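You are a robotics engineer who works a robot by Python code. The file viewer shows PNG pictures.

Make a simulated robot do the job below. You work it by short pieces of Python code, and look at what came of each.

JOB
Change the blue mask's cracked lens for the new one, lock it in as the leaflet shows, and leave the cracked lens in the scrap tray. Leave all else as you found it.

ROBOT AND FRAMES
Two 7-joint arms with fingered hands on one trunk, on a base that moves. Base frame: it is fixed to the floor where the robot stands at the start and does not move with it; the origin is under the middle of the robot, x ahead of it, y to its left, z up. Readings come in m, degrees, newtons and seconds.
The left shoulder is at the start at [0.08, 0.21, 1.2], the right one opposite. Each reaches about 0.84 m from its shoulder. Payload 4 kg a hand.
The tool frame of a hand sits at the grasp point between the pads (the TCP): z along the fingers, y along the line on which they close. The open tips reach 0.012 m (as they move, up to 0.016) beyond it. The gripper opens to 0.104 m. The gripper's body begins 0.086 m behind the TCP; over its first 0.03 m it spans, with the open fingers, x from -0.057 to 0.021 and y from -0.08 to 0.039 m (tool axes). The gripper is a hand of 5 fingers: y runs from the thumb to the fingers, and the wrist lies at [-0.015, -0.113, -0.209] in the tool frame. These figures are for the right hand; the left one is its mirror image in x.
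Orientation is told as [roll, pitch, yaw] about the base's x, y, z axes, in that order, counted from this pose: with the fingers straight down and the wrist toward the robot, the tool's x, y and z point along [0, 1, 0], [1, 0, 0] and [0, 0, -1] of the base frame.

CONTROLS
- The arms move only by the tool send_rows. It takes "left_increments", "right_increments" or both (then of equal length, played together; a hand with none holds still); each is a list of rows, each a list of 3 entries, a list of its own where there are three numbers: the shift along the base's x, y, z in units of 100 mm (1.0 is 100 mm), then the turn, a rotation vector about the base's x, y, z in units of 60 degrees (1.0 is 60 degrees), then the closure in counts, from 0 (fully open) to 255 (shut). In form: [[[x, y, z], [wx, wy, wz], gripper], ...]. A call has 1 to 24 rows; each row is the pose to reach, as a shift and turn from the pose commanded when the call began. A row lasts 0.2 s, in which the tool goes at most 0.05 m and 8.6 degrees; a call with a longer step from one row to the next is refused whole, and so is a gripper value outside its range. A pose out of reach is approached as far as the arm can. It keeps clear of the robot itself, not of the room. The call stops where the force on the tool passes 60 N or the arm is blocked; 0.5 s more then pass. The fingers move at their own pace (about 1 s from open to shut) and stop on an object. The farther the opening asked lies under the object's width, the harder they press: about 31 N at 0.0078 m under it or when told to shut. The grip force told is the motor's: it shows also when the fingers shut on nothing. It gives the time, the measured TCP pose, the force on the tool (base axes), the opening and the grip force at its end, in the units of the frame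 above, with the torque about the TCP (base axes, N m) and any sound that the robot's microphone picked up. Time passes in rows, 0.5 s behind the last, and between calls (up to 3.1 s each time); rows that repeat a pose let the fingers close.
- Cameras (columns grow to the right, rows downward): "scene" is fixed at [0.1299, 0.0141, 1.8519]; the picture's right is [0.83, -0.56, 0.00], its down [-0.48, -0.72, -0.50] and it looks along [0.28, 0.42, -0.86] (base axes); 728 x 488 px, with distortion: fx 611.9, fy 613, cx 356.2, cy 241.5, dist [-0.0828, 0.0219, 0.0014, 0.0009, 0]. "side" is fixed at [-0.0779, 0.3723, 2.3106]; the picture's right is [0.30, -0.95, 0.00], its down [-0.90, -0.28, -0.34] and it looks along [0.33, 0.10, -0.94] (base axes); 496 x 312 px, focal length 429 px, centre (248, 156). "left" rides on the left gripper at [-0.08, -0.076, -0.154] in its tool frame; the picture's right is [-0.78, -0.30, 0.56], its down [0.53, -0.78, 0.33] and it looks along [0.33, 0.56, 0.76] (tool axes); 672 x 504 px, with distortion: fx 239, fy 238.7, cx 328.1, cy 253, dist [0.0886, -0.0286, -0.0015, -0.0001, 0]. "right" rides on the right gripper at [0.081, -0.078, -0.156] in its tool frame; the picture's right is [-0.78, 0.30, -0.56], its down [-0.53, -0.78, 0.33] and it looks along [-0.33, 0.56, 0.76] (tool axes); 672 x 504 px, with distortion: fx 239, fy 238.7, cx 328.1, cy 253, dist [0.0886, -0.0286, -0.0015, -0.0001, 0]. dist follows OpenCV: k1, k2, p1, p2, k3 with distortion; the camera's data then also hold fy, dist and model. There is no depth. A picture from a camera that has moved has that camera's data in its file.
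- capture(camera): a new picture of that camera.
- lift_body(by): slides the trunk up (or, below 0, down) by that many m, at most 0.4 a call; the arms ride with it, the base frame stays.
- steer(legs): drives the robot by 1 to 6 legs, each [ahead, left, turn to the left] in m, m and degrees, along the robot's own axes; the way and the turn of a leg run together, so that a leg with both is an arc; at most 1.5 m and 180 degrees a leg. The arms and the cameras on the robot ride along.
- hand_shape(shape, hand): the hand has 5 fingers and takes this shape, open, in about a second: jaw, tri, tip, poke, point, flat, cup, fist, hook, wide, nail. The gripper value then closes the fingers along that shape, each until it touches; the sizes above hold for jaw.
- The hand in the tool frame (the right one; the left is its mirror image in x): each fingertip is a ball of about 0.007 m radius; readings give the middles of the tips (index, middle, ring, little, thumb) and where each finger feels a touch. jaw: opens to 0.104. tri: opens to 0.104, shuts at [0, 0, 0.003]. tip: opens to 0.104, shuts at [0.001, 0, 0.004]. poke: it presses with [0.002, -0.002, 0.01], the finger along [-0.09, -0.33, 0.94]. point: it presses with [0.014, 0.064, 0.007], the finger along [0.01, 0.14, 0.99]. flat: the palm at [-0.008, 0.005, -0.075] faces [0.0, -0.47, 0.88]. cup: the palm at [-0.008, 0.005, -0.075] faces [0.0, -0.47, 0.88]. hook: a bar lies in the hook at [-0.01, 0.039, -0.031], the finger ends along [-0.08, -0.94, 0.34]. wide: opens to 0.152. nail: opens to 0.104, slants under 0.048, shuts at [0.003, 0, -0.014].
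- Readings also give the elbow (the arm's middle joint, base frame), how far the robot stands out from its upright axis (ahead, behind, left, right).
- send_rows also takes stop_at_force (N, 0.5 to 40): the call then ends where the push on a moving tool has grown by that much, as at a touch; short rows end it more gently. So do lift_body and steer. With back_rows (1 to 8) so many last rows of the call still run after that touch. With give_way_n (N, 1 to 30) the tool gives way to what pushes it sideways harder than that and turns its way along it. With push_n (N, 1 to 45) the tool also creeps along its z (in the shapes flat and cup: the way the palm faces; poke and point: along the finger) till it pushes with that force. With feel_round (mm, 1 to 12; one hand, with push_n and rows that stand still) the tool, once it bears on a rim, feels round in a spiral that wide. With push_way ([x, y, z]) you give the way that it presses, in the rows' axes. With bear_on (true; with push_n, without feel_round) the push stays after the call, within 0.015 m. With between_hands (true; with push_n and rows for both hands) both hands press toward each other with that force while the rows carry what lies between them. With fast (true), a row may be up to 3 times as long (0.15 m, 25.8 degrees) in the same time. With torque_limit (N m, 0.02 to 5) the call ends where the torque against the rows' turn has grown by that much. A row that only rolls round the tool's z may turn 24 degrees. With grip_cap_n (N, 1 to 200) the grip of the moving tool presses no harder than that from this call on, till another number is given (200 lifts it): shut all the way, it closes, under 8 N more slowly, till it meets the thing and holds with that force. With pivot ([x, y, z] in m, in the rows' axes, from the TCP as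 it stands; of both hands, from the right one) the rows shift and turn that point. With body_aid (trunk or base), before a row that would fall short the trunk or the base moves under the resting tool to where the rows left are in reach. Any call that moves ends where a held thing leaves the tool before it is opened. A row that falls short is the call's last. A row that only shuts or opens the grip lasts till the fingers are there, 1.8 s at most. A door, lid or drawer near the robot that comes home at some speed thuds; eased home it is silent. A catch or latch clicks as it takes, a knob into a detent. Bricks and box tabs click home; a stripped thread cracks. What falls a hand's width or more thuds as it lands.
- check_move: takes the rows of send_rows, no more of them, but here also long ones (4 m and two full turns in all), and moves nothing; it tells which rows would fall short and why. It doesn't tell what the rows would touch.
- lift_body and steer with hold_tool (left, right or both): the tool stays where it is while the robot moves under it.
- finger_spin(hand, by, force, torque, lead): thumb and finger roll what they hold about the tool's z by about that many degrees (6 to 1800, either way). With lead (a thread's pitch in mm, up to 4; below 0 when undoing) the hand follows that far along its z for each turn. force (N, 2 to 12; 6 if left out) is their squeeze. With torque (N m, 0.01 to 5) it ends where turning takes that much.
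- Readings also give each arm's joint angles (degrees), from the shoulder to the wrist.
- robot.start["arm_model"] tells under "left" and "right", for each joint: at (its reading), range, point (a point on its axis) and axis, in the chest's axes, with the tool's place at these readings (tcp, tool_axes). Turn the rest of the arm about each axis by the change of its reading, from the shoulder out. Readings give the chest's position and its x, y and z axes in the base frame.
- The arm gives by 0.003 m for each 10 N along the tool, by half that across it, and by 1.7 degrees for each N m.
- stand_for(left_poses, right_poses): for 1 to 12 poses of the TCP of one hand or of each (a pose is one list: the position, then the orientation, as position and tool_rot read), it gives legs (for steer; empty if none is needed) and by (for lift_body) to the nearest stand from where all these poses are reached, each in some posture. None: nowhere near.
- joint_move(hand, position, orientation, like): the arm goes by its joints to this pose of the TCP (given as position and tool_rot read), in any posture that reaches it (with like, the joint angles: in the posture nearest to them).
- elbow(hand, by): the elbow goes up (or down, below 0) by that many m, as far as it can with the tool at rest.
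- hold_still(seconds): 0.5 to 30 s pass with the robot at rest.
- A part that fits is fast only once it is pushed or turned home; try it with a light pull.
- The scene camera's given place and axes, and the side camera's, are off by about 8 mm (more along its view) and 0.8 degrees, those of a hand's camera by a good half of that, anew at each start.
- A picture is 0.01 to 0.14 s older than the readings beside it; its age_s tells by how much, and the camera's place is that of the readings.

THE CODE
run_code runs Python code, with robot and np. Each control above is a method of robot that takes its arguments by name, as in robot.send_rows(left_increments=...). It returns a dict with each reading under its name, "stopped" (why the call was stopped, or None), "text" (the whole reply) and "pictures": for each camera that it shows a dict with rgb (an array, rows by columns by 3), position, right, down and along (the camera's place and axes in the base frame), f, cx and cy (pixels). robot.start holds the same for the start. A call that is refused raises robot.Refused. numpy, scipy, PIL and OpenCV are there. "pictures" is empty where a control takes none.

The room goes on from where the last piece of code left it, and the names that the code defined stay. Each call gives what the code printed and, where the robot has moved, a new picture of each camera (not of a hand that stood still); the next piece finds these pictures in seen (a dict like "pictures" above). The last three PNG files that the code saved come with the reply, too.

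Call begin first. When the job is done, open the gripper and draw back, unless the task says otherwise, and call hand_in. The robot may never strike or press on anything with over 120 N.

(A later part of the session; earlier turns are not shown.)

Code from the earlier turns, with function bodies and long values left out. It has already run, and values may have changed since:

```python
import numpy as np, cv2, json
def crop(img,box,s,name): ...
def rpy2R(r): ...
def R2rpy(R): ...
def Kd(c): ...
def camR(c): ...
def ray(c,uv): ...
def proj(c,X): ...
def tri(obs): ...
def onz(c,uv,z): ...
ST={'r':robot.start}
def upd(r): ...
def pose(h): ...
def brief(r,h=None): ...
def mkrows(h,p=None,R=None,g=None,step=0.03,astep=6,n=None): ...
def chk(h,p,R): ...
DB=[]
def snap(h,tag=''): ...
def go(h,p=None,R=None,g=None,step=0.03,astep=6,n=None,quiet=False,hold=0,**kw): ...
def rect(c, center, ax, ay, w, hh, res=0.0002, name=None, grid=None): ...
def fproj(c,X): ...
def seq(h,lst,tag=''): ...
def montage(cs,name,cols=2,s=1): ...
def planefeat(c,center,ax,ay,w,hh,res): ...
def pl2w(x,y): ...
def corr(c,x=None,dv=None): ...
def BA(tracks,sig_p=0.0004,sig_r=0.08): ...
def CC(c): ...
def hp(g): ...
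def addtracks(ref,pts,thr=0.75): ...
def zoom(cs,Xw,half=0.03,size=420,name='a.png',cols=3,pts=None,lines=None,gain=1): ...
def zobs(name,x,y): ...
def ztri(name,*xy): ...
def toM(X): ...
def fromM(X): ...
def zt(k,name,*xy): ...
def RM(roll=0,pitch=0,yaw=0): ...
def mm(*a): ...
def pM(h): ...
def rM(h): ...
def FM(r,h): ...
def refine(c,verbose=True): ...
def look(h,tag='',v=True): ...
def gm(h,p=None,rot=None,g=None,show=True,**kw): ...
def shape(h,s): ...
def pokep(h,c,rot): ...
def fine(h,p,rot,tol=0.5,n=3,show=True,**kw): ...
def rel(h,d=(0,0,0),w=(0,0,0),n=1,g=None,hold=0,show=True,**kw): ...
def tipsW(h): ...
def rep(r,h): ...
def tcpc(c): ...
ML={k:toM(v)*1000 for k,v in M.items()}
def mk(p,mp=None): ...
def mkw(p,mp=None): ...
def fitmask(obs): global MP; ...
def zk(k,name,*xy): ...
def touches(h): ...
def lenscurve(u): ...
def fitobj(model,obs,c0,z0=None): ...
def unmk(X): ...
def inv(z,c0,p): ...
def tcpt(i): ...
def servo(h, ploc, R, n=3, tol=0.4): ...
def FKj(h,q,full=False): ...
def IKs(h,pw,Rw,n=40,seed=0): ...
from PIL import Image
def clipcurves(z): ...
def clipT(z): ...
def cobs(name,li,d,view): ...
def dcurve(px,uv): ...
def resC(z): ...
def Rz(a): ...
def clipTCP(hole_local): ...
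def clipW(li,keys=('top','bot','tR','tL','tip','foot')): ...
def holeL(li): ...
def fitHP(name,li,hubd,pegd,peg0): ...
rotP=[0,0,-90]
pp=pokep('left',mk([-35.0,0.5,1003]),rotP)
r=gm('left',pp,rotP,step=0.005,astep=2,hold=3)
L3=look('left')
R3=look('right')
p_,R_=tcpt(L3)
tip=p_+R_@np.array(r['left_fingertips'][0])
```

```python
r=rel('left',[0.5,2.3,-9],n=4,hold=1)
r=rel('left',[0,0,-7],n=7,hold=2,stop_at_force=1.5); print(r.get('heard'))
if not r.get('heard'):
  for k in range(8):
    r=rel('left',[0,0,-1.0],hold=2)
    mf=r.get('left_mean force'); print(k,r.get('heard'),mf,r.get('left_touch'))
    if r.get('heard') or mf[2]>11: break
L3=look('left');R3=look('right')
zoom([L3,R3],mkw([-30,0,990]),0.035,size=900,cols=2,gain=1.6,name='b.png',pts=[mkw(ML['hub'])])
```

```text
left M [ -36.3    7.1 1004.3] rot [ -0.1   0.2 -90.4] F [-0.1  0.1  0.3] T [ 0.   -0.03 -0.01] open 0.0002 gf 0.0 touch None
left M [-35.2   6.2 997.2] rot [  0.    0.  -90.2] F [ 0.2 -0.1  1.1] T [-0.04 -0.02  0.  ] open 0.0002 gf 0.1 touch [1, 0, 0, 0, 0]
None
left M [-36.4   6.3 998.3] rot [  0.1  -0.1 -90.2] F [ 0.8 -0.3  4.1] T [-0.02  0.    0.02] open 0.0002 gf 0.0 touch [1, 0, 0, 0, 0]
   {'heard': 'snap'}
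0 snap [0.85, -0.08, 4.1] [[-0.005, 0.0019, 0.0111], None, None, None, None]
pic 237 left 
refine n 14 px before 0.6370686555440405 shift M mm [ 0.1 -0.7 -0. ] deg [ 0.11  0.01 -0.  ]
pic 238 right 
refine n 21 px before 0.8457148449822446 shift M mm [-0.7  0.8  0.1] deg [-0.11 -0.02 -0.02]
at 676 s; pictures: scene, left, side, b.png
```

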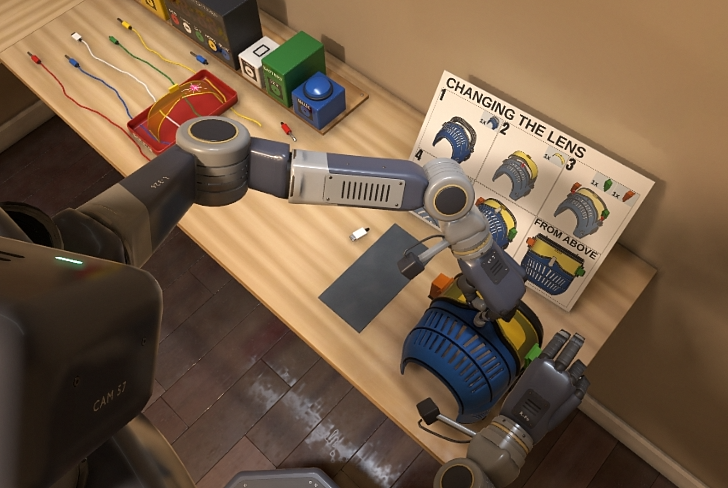

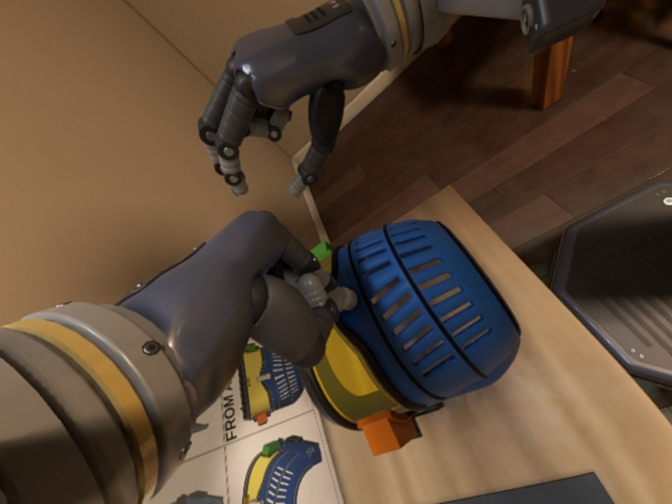

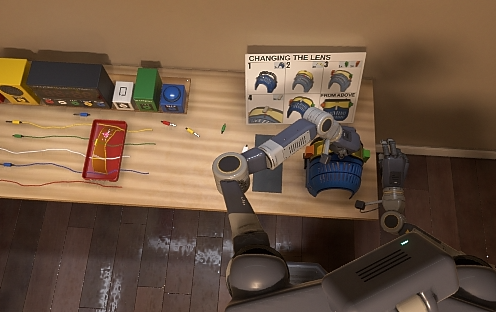

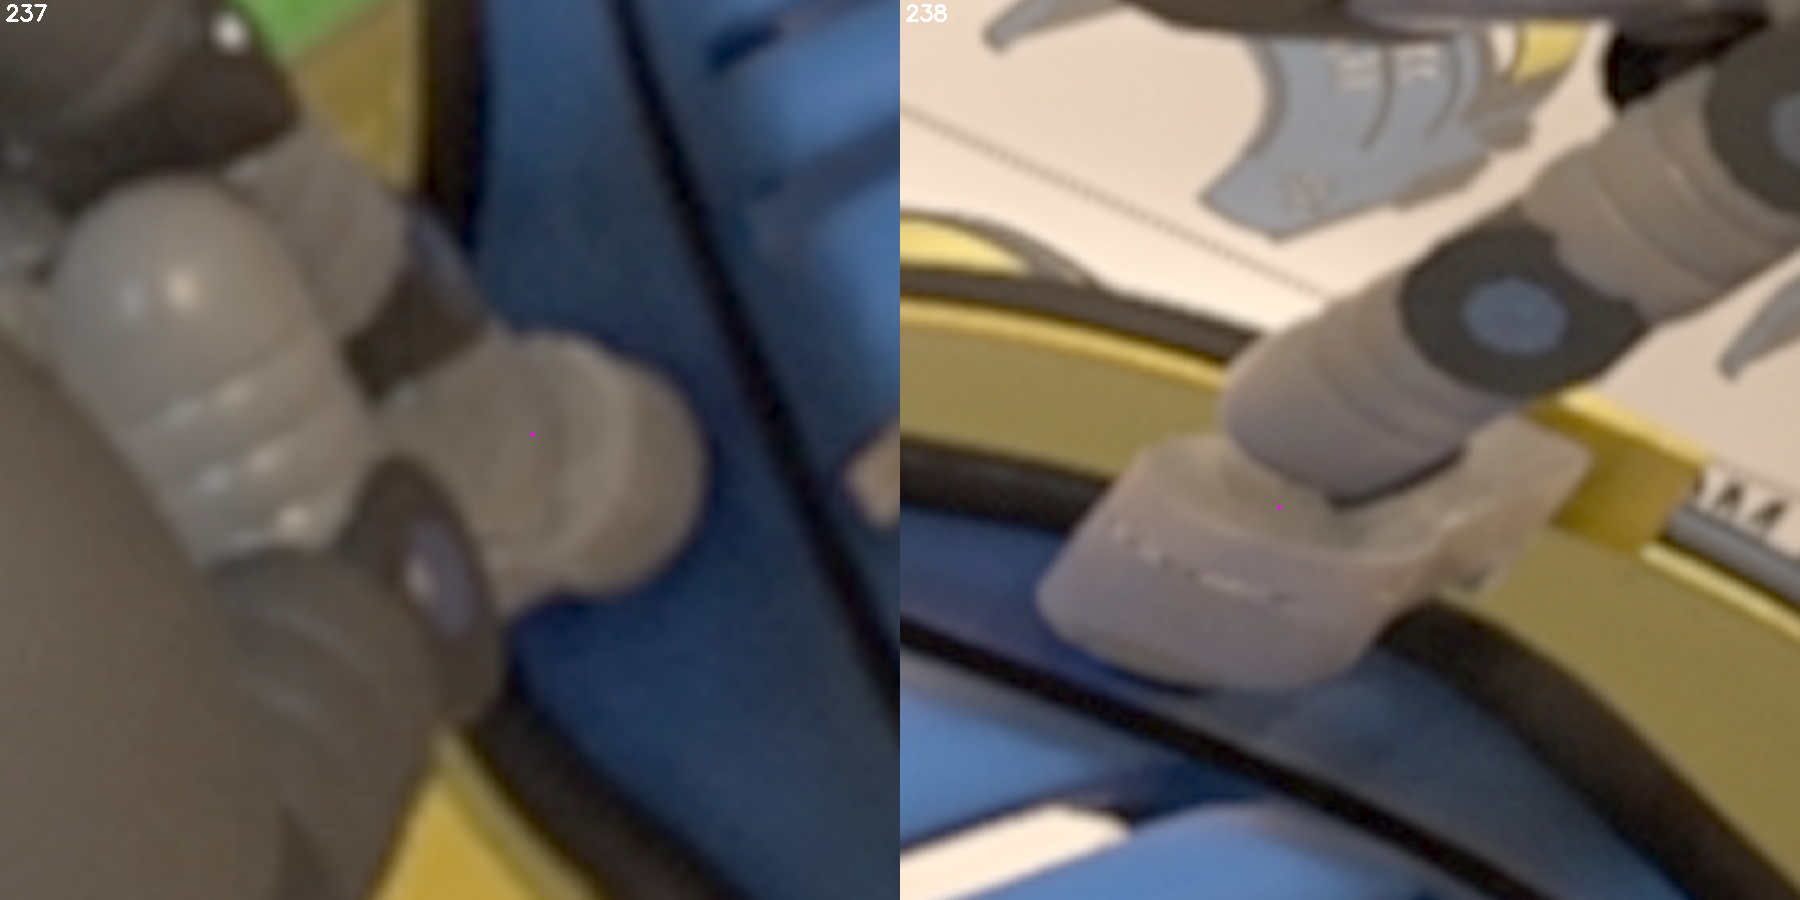

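```python
r=rel('left',[0,0,30],n=6); print(r.get('heard'))
r=gm('left',[-10,90,1080],[0,0,-80],step=0.012,astep=2,hold=2); print(r.get('heard'))
F1=look('left');F2=look('right')
r=gm('right',[-20,-130,1110],[0,-40,0],step=0.01,astep=2,hold=2); print(r['right_joint angles'])
F3=look('right')
r=gm('left',[10,190,1040],[-20,0,-20],step=0.012,astep=3,hold=2); print(r['left_joint angles'])
F4=look('left')
print(list(ML.keys()))
keys=[k for k in ML if (k[0] in 'ogt' or k in('cL','cR','hub'))]
zoom([F1,F2,F3,F4],mkw([-10,0,945]),0.15,size=900,cols=2,gain=1.3,name='b.png',pts=[mkw(ML[k]) for k in keys])
```

```text
left M [ -35.9    7.6 1026.6] rot [  0.1   0.  -90.2] F [-0.1 -1.2 -0.5] T [-0.02 -0.   -0.03] open 0.0002 gf 0.0 touch None
None
left M [ -10.2   91.2 1078.5] rot [ -0.2   0.1 -80. ] F [ 0.1  0.4 -0. ] T [-0.    0.03  0.  ] open 0.0002 gf 0.0 touch None
None
pic 239 left 
refine n 14 px before 0.39793055090845747 shift M mm [0.2 0.4 0.1] deg [-0.04  0.01 -0.03]
pic 240 right 
refine n 50 px before 0.7766658344789141 shift M mm [-1.2  1.   0.1] deg [-0.11 -0.01  0.01]
right M [ -20.2 -130.5 1111.7] rot [  0.  -39.9   0.1] F [ 0.1 -0.2 -0.1] T [ 0.01 -0.01 -0.01] open 0.0391 gf 0.0 touch None
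[73.0, 55.7, -114.6, 116.0, -27.6, -52.8, 84.4]
pic 241 right 
refine n 71 px before 0.7563722826957243 shift M mm [-0.7 -0.1 -0.1] deg [-0.02 -0.14  0.01]
left M [   8.2  187.6 1039.7] rot [-19.8  -0.  -19.7] F [-0.1  0.1  0. ] T [ 0.02  0.03 -0.01] open 0.0002 gf 0.0 touch None
[47.3, 70.5, -96.0, 81.5, 79.2, -40.7, 19.0]
pic 242 left 
refine n 70 px before 0.6466983745755968 shift M mm [-0.1 -0.3 -1.2] deg [ 0.11 -0.07 -0.04]
['oOF', 'oOR', 'oIR', 'oIF', 'oBOR', 'oBOF', 'oFlR', 'gOF', 'gOR', 'gIR', 'gIF', 'gBOR', 'gBOF', 'gBIR', 'gFlR', 'gFlRb', 'cL', 'cR', 'hub', 'tLR', 'tLF', 'tRR', 'tRF', 'footL', 'footR', 'lensBL_L', 'lensBL_R', 'matFR', 'matFL', 'nTabF', 'nTabR', 'nNose', 'nRR', 'nRL', 'nSh', 'nFR', 'nFL', 'peg', 'sOF', 'sIF', 'sOR', 'sIR', 'rsOF', 'rsIF', 'rsOR', 'rsIR']
at 687 s; pictures: scene, right, left, side, b.png
```

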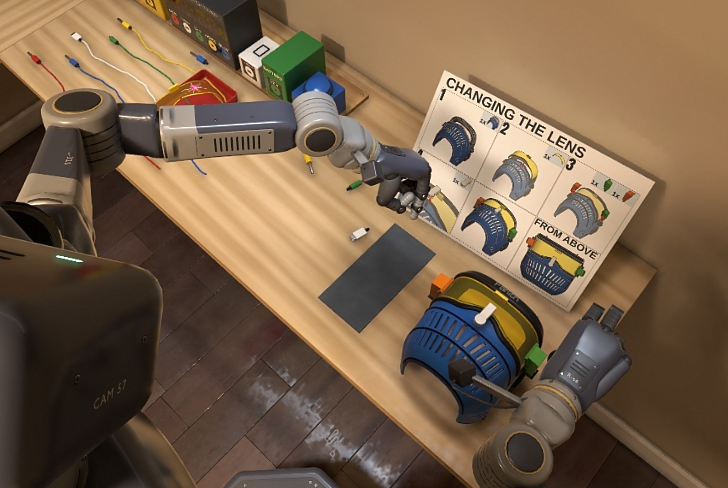

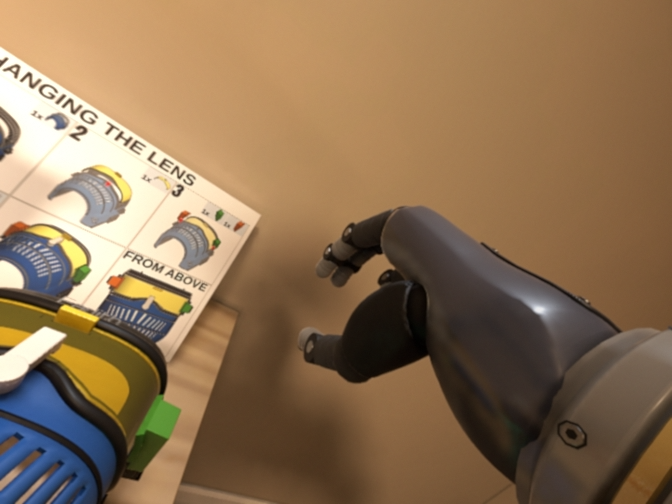

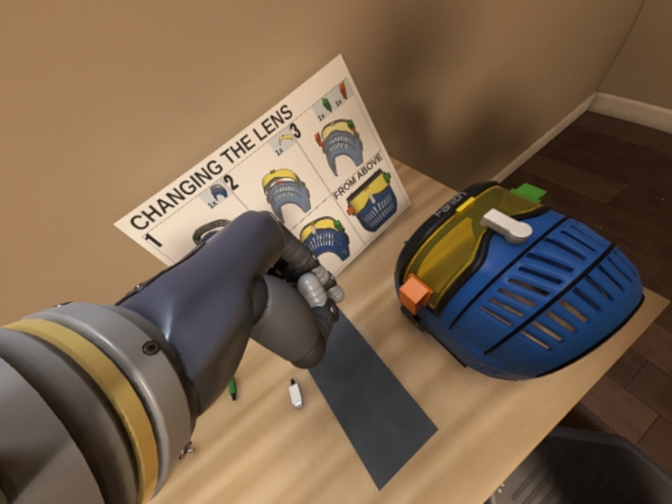

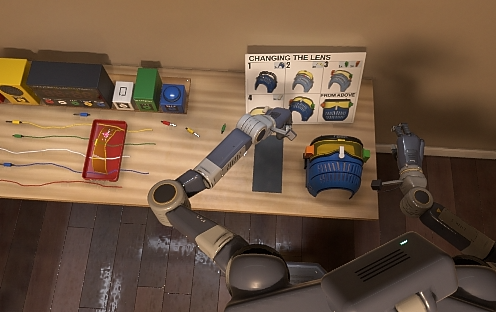

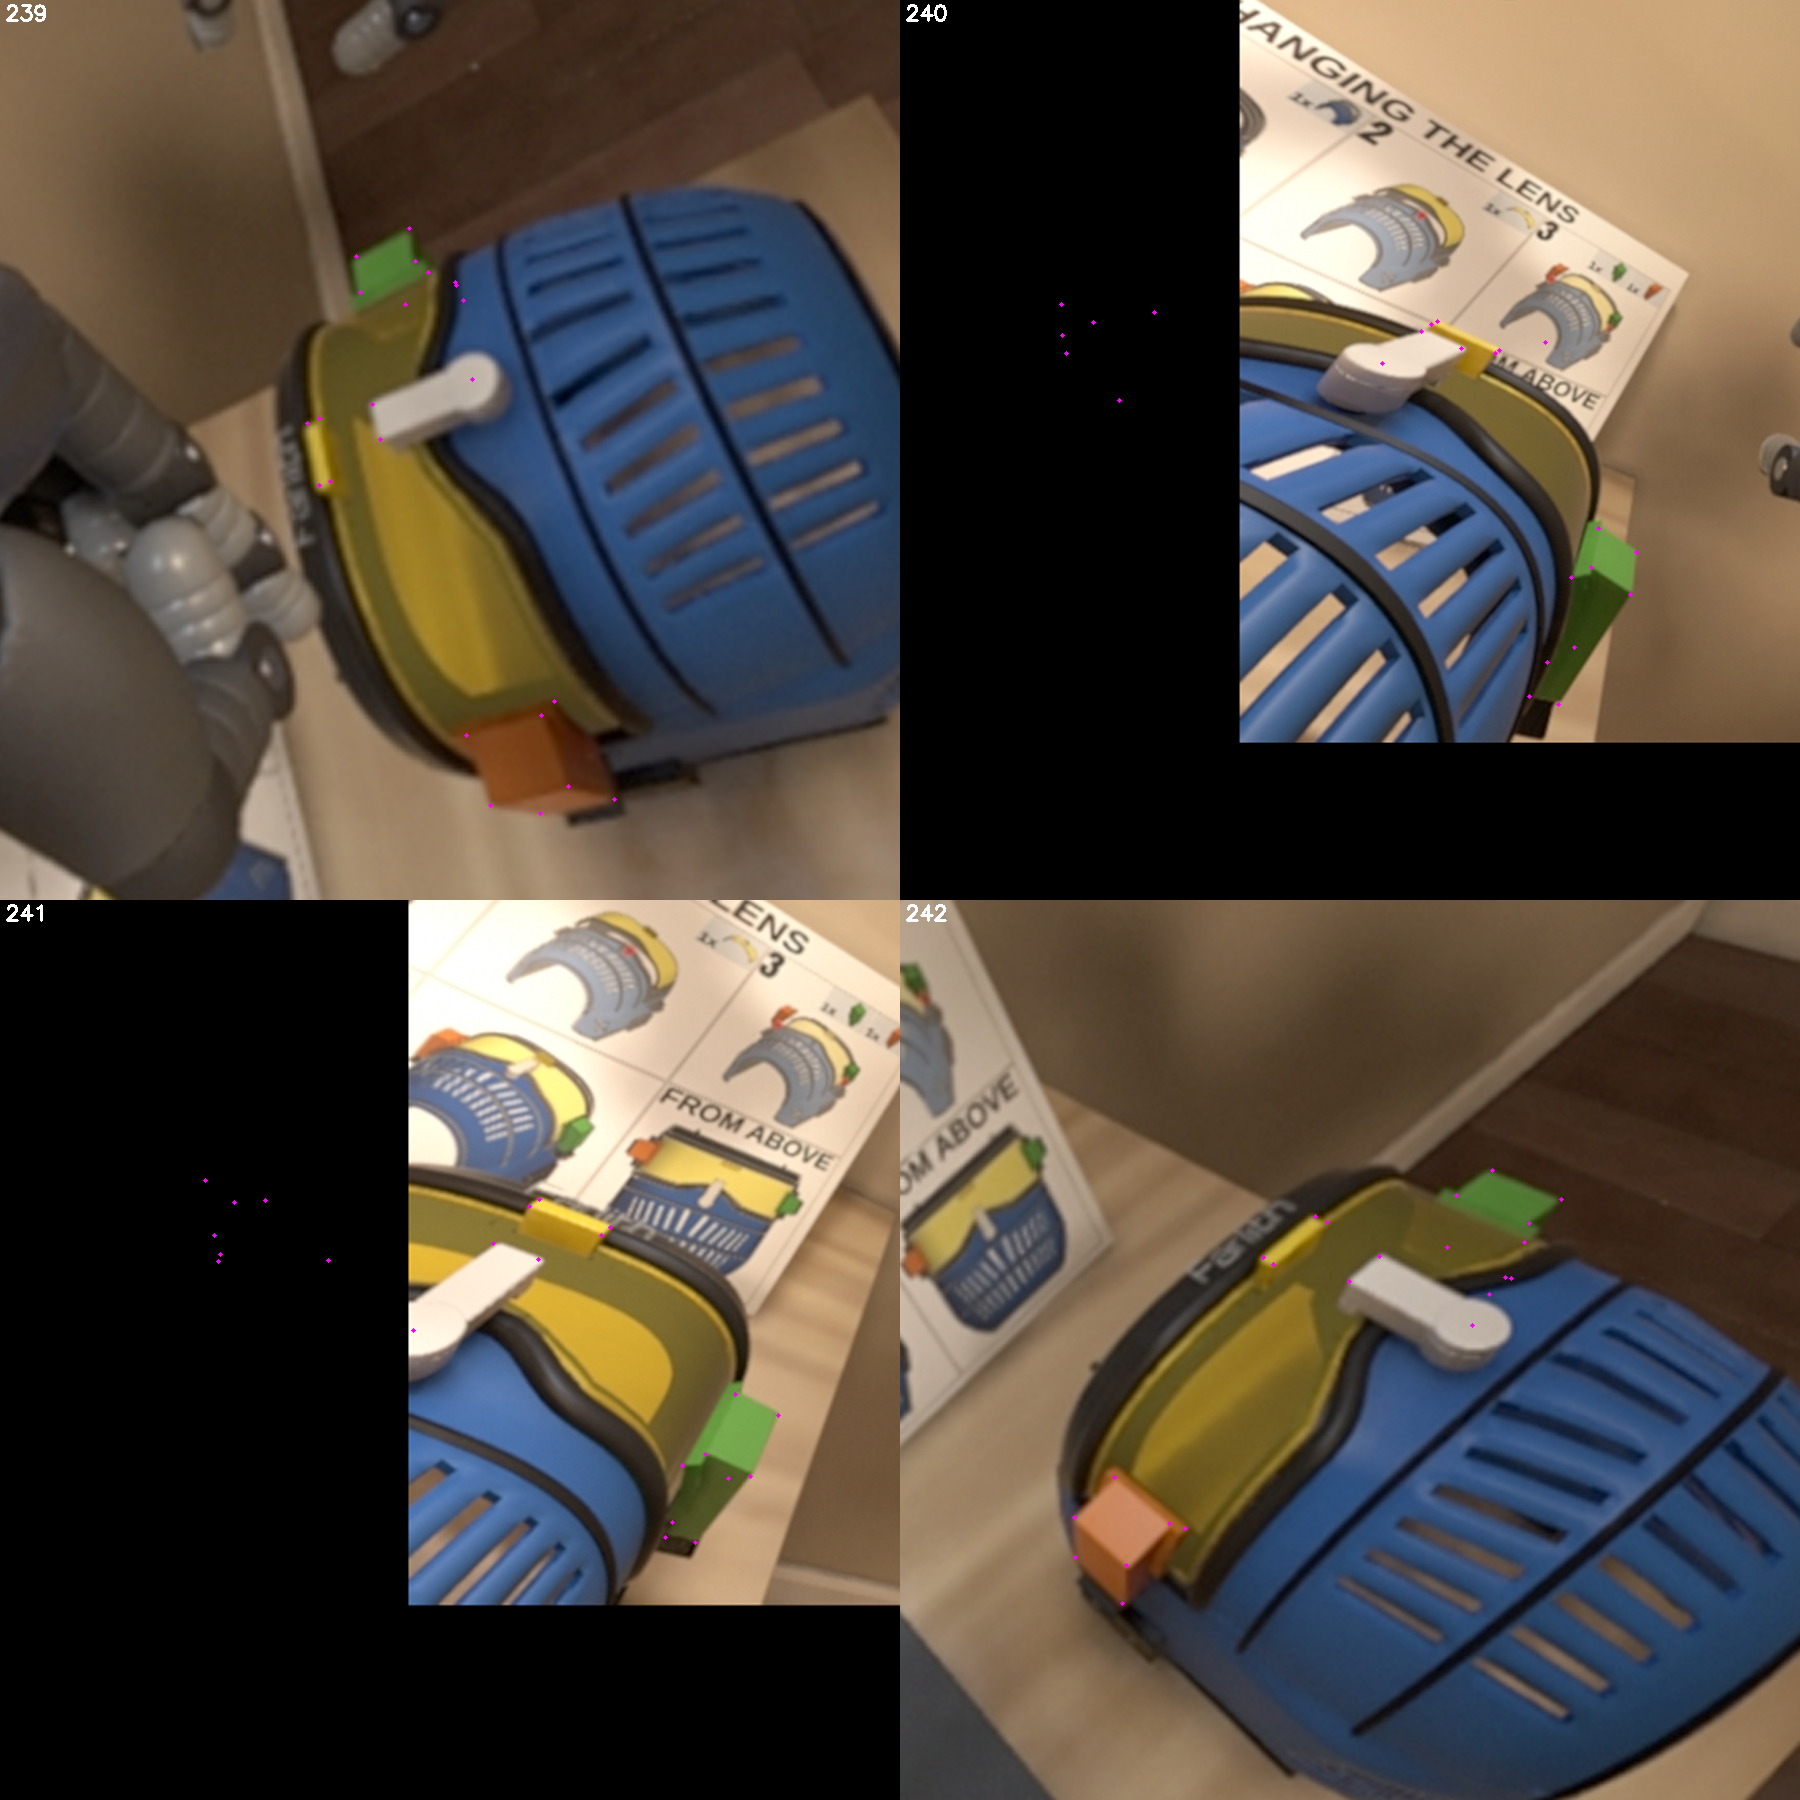

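```python
r=gm('right',[-60,-230,1170],[0,-42,5],step=0.012,astep=2); print(r['right_joint angles'])
r=gm('left',[-40,330,1110],[0,0,0],step=0.012,astep=2); print(r['left_joint angles'])
r=gm('left',[-30,620,1100],[0,0,15],step=0.015,astep=2); print(r['left_joint angles'])
shape('left','jaw'); shape('right','jaw')
r=rel('left',[0,0,0],g=0,hold=2); r=rel('right',[0,0,0],g=0,hold=2)
F5=look('left',v=False)
r=gm('left',[-90,380,1150],[0,0,0],step=0.015,astep=2,hold=2); print(r['left_joint angles'])
sc=robot.capture(camera='scene'); sd=robot.capture(camera='side')
im0=robot.start['pictures']['scene']['rgb']; im1=sc['pictures']['scene']['rgb']
s0=robot.start['pictures']['side']['rgb']; s1=sd['pictures']['side']['rgb']
top=np.hstack([im0,im1]); bot=np.hstack([cv2.resize(s0,(728,458)),cv2.resize(s1,(728,458))])
Image.fromarray(np.vstack([top,bot])).save('cmp.png')
Image.fromarray(cv2.resize(np.asarray(DB[F5]['rgb']),None,fx=2,fy=2,interpolation=cv2.INTER_CUBIC)).save('tray.png')
```

```text
right M [ -62.3 -232.3 1170.4] rot [  0.2 -42.    4.7] F [ 0.3  1.4 -0.8] T [0. 0. 0.] open 0.0391 gf 0.1 touch None
[99.1, 73.5, -113.8, 122.8, -22.3, -24.8, 90.0]
left M [ -37.2  331.3 1111.5] rot [-0.4  0.3  0.1] F [-0.2  0.9  0.7] T [0.01 0.06 0.02] open 0.0002 gf 0.0 touch None
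[64.5, 87.5, -97.3, 104.5, 58.6, -56.8, 49.8]
left M [ -31.6  620.8 1099. ] rot [ 0.1  0.1 14.8] F [-0.   0.6 -0.3] T [ 0.01  0.02 -0.01] open 0.0002 gf 0.0 touch None
[79.3, 83.5, -93.6, 69.1, 81.3, -47.5, 6.3]
left M [ -32.2  620.4 1098.8] rot [ 0.2  0.1 14.8] F [ 0.1 -0.  -0.2] T [-0.01  0.01  0.02] open 0.0975 gf 0.2 touch None
right M [ -61.4 -232.8 1169.8] rot [ -0.  -41.9   4.9] F [0.2 0.1 0.2] T [0.04 0.04 0.02] open 0.0955 gf 0.1 touch None
pic 243 left 
left M [ -89.1  379.7 1150.8] rot [ 0.2 -0.4  0.3] F [-0.3 -0.  -0.1] T [-0.01 -0.02 -0.01] open 0.0975 gf 0.0 touch None
[79.9, 90.5, -92.7, 113.4, 65.7, -57.2, 40.9]
at 707 s; pictures: scene, right, left, side, cmp.png, tray.png
```

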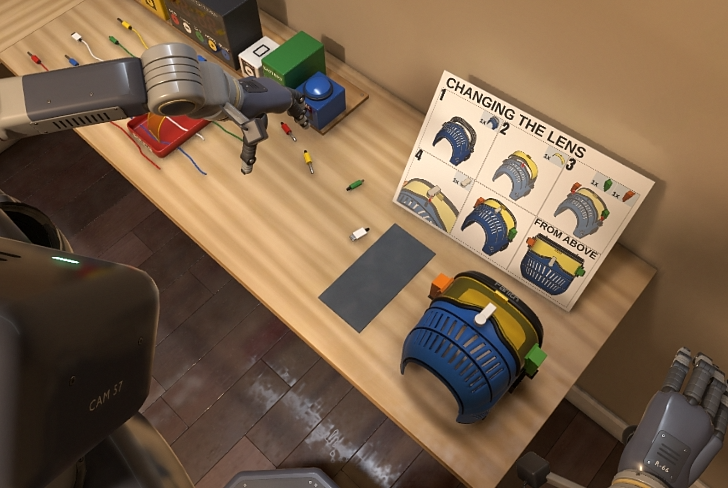

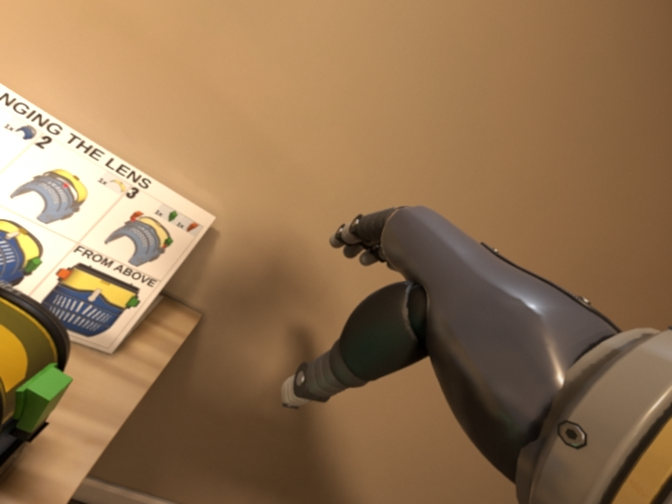

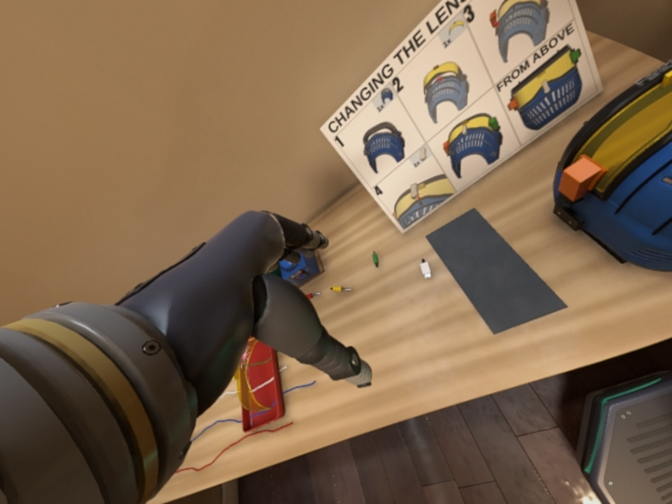

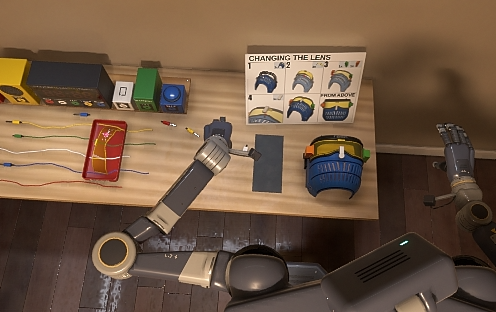

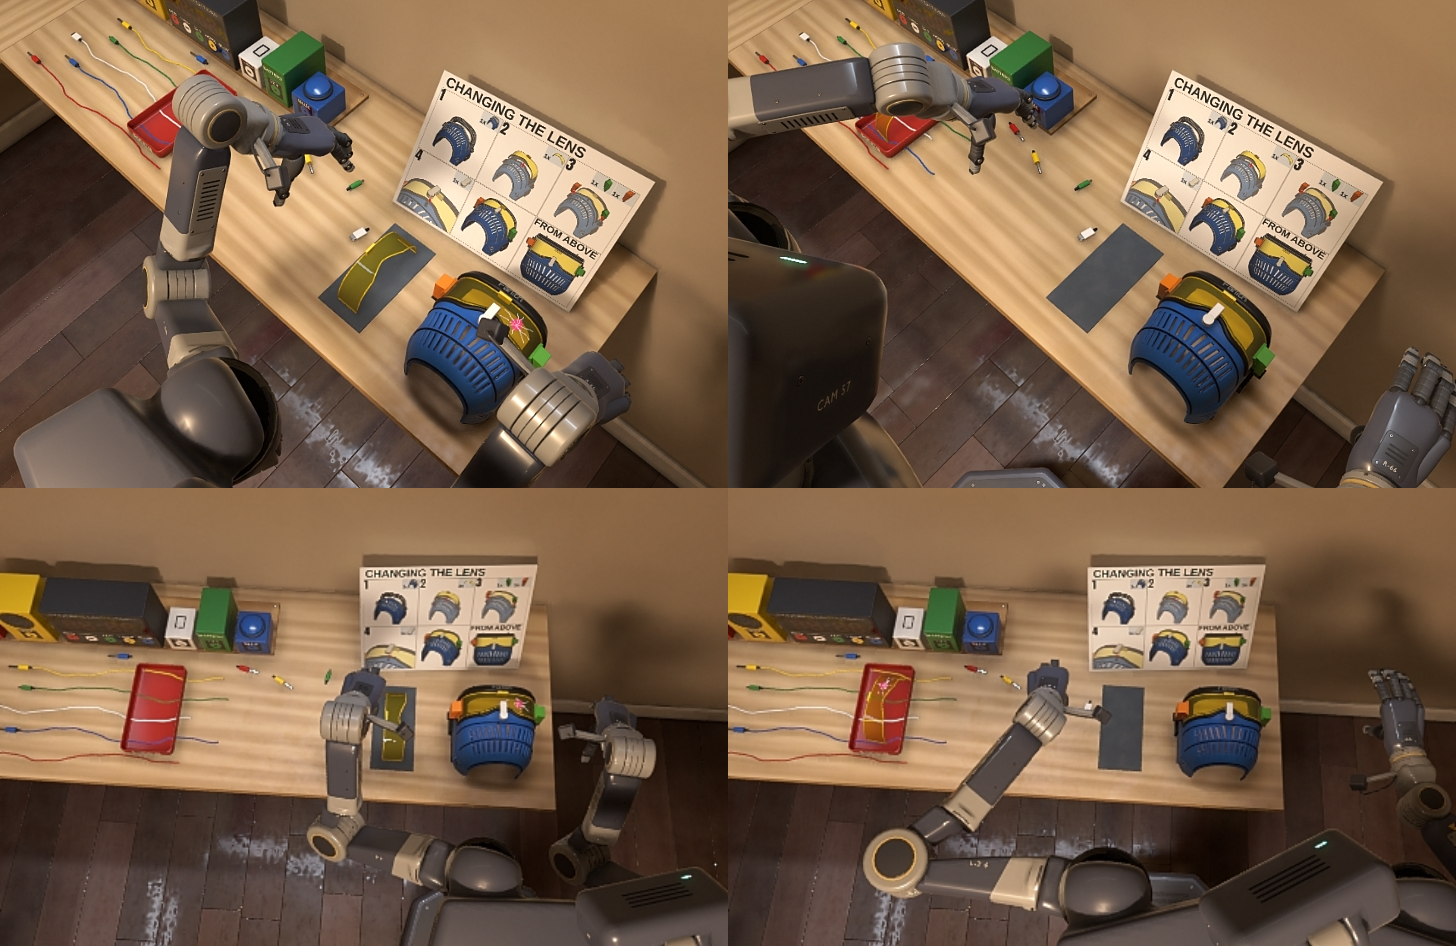

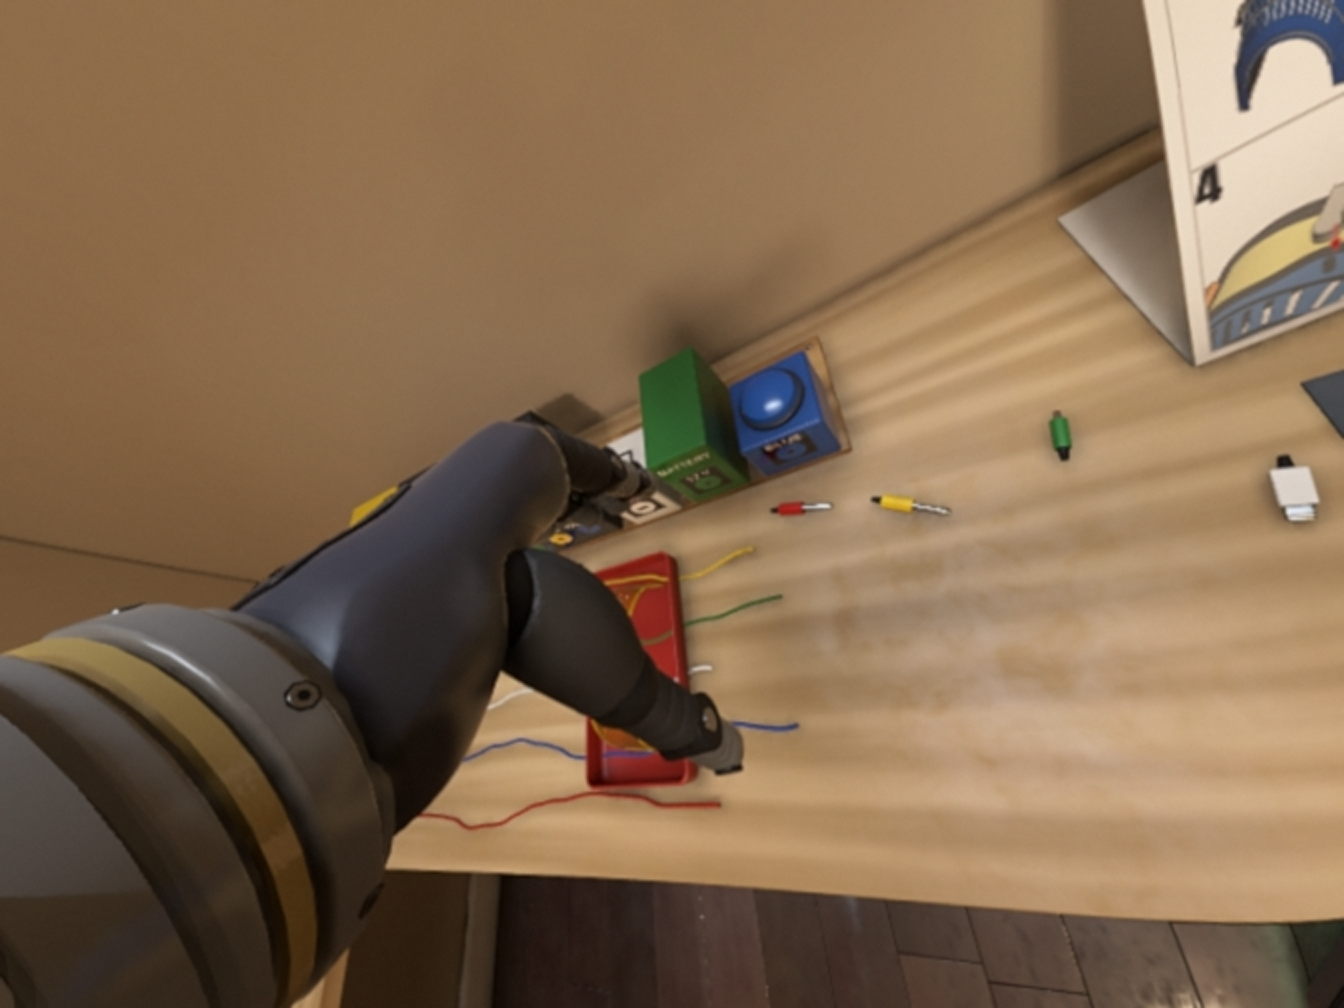

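Request:
hand_in()

```text
Handed in.
```

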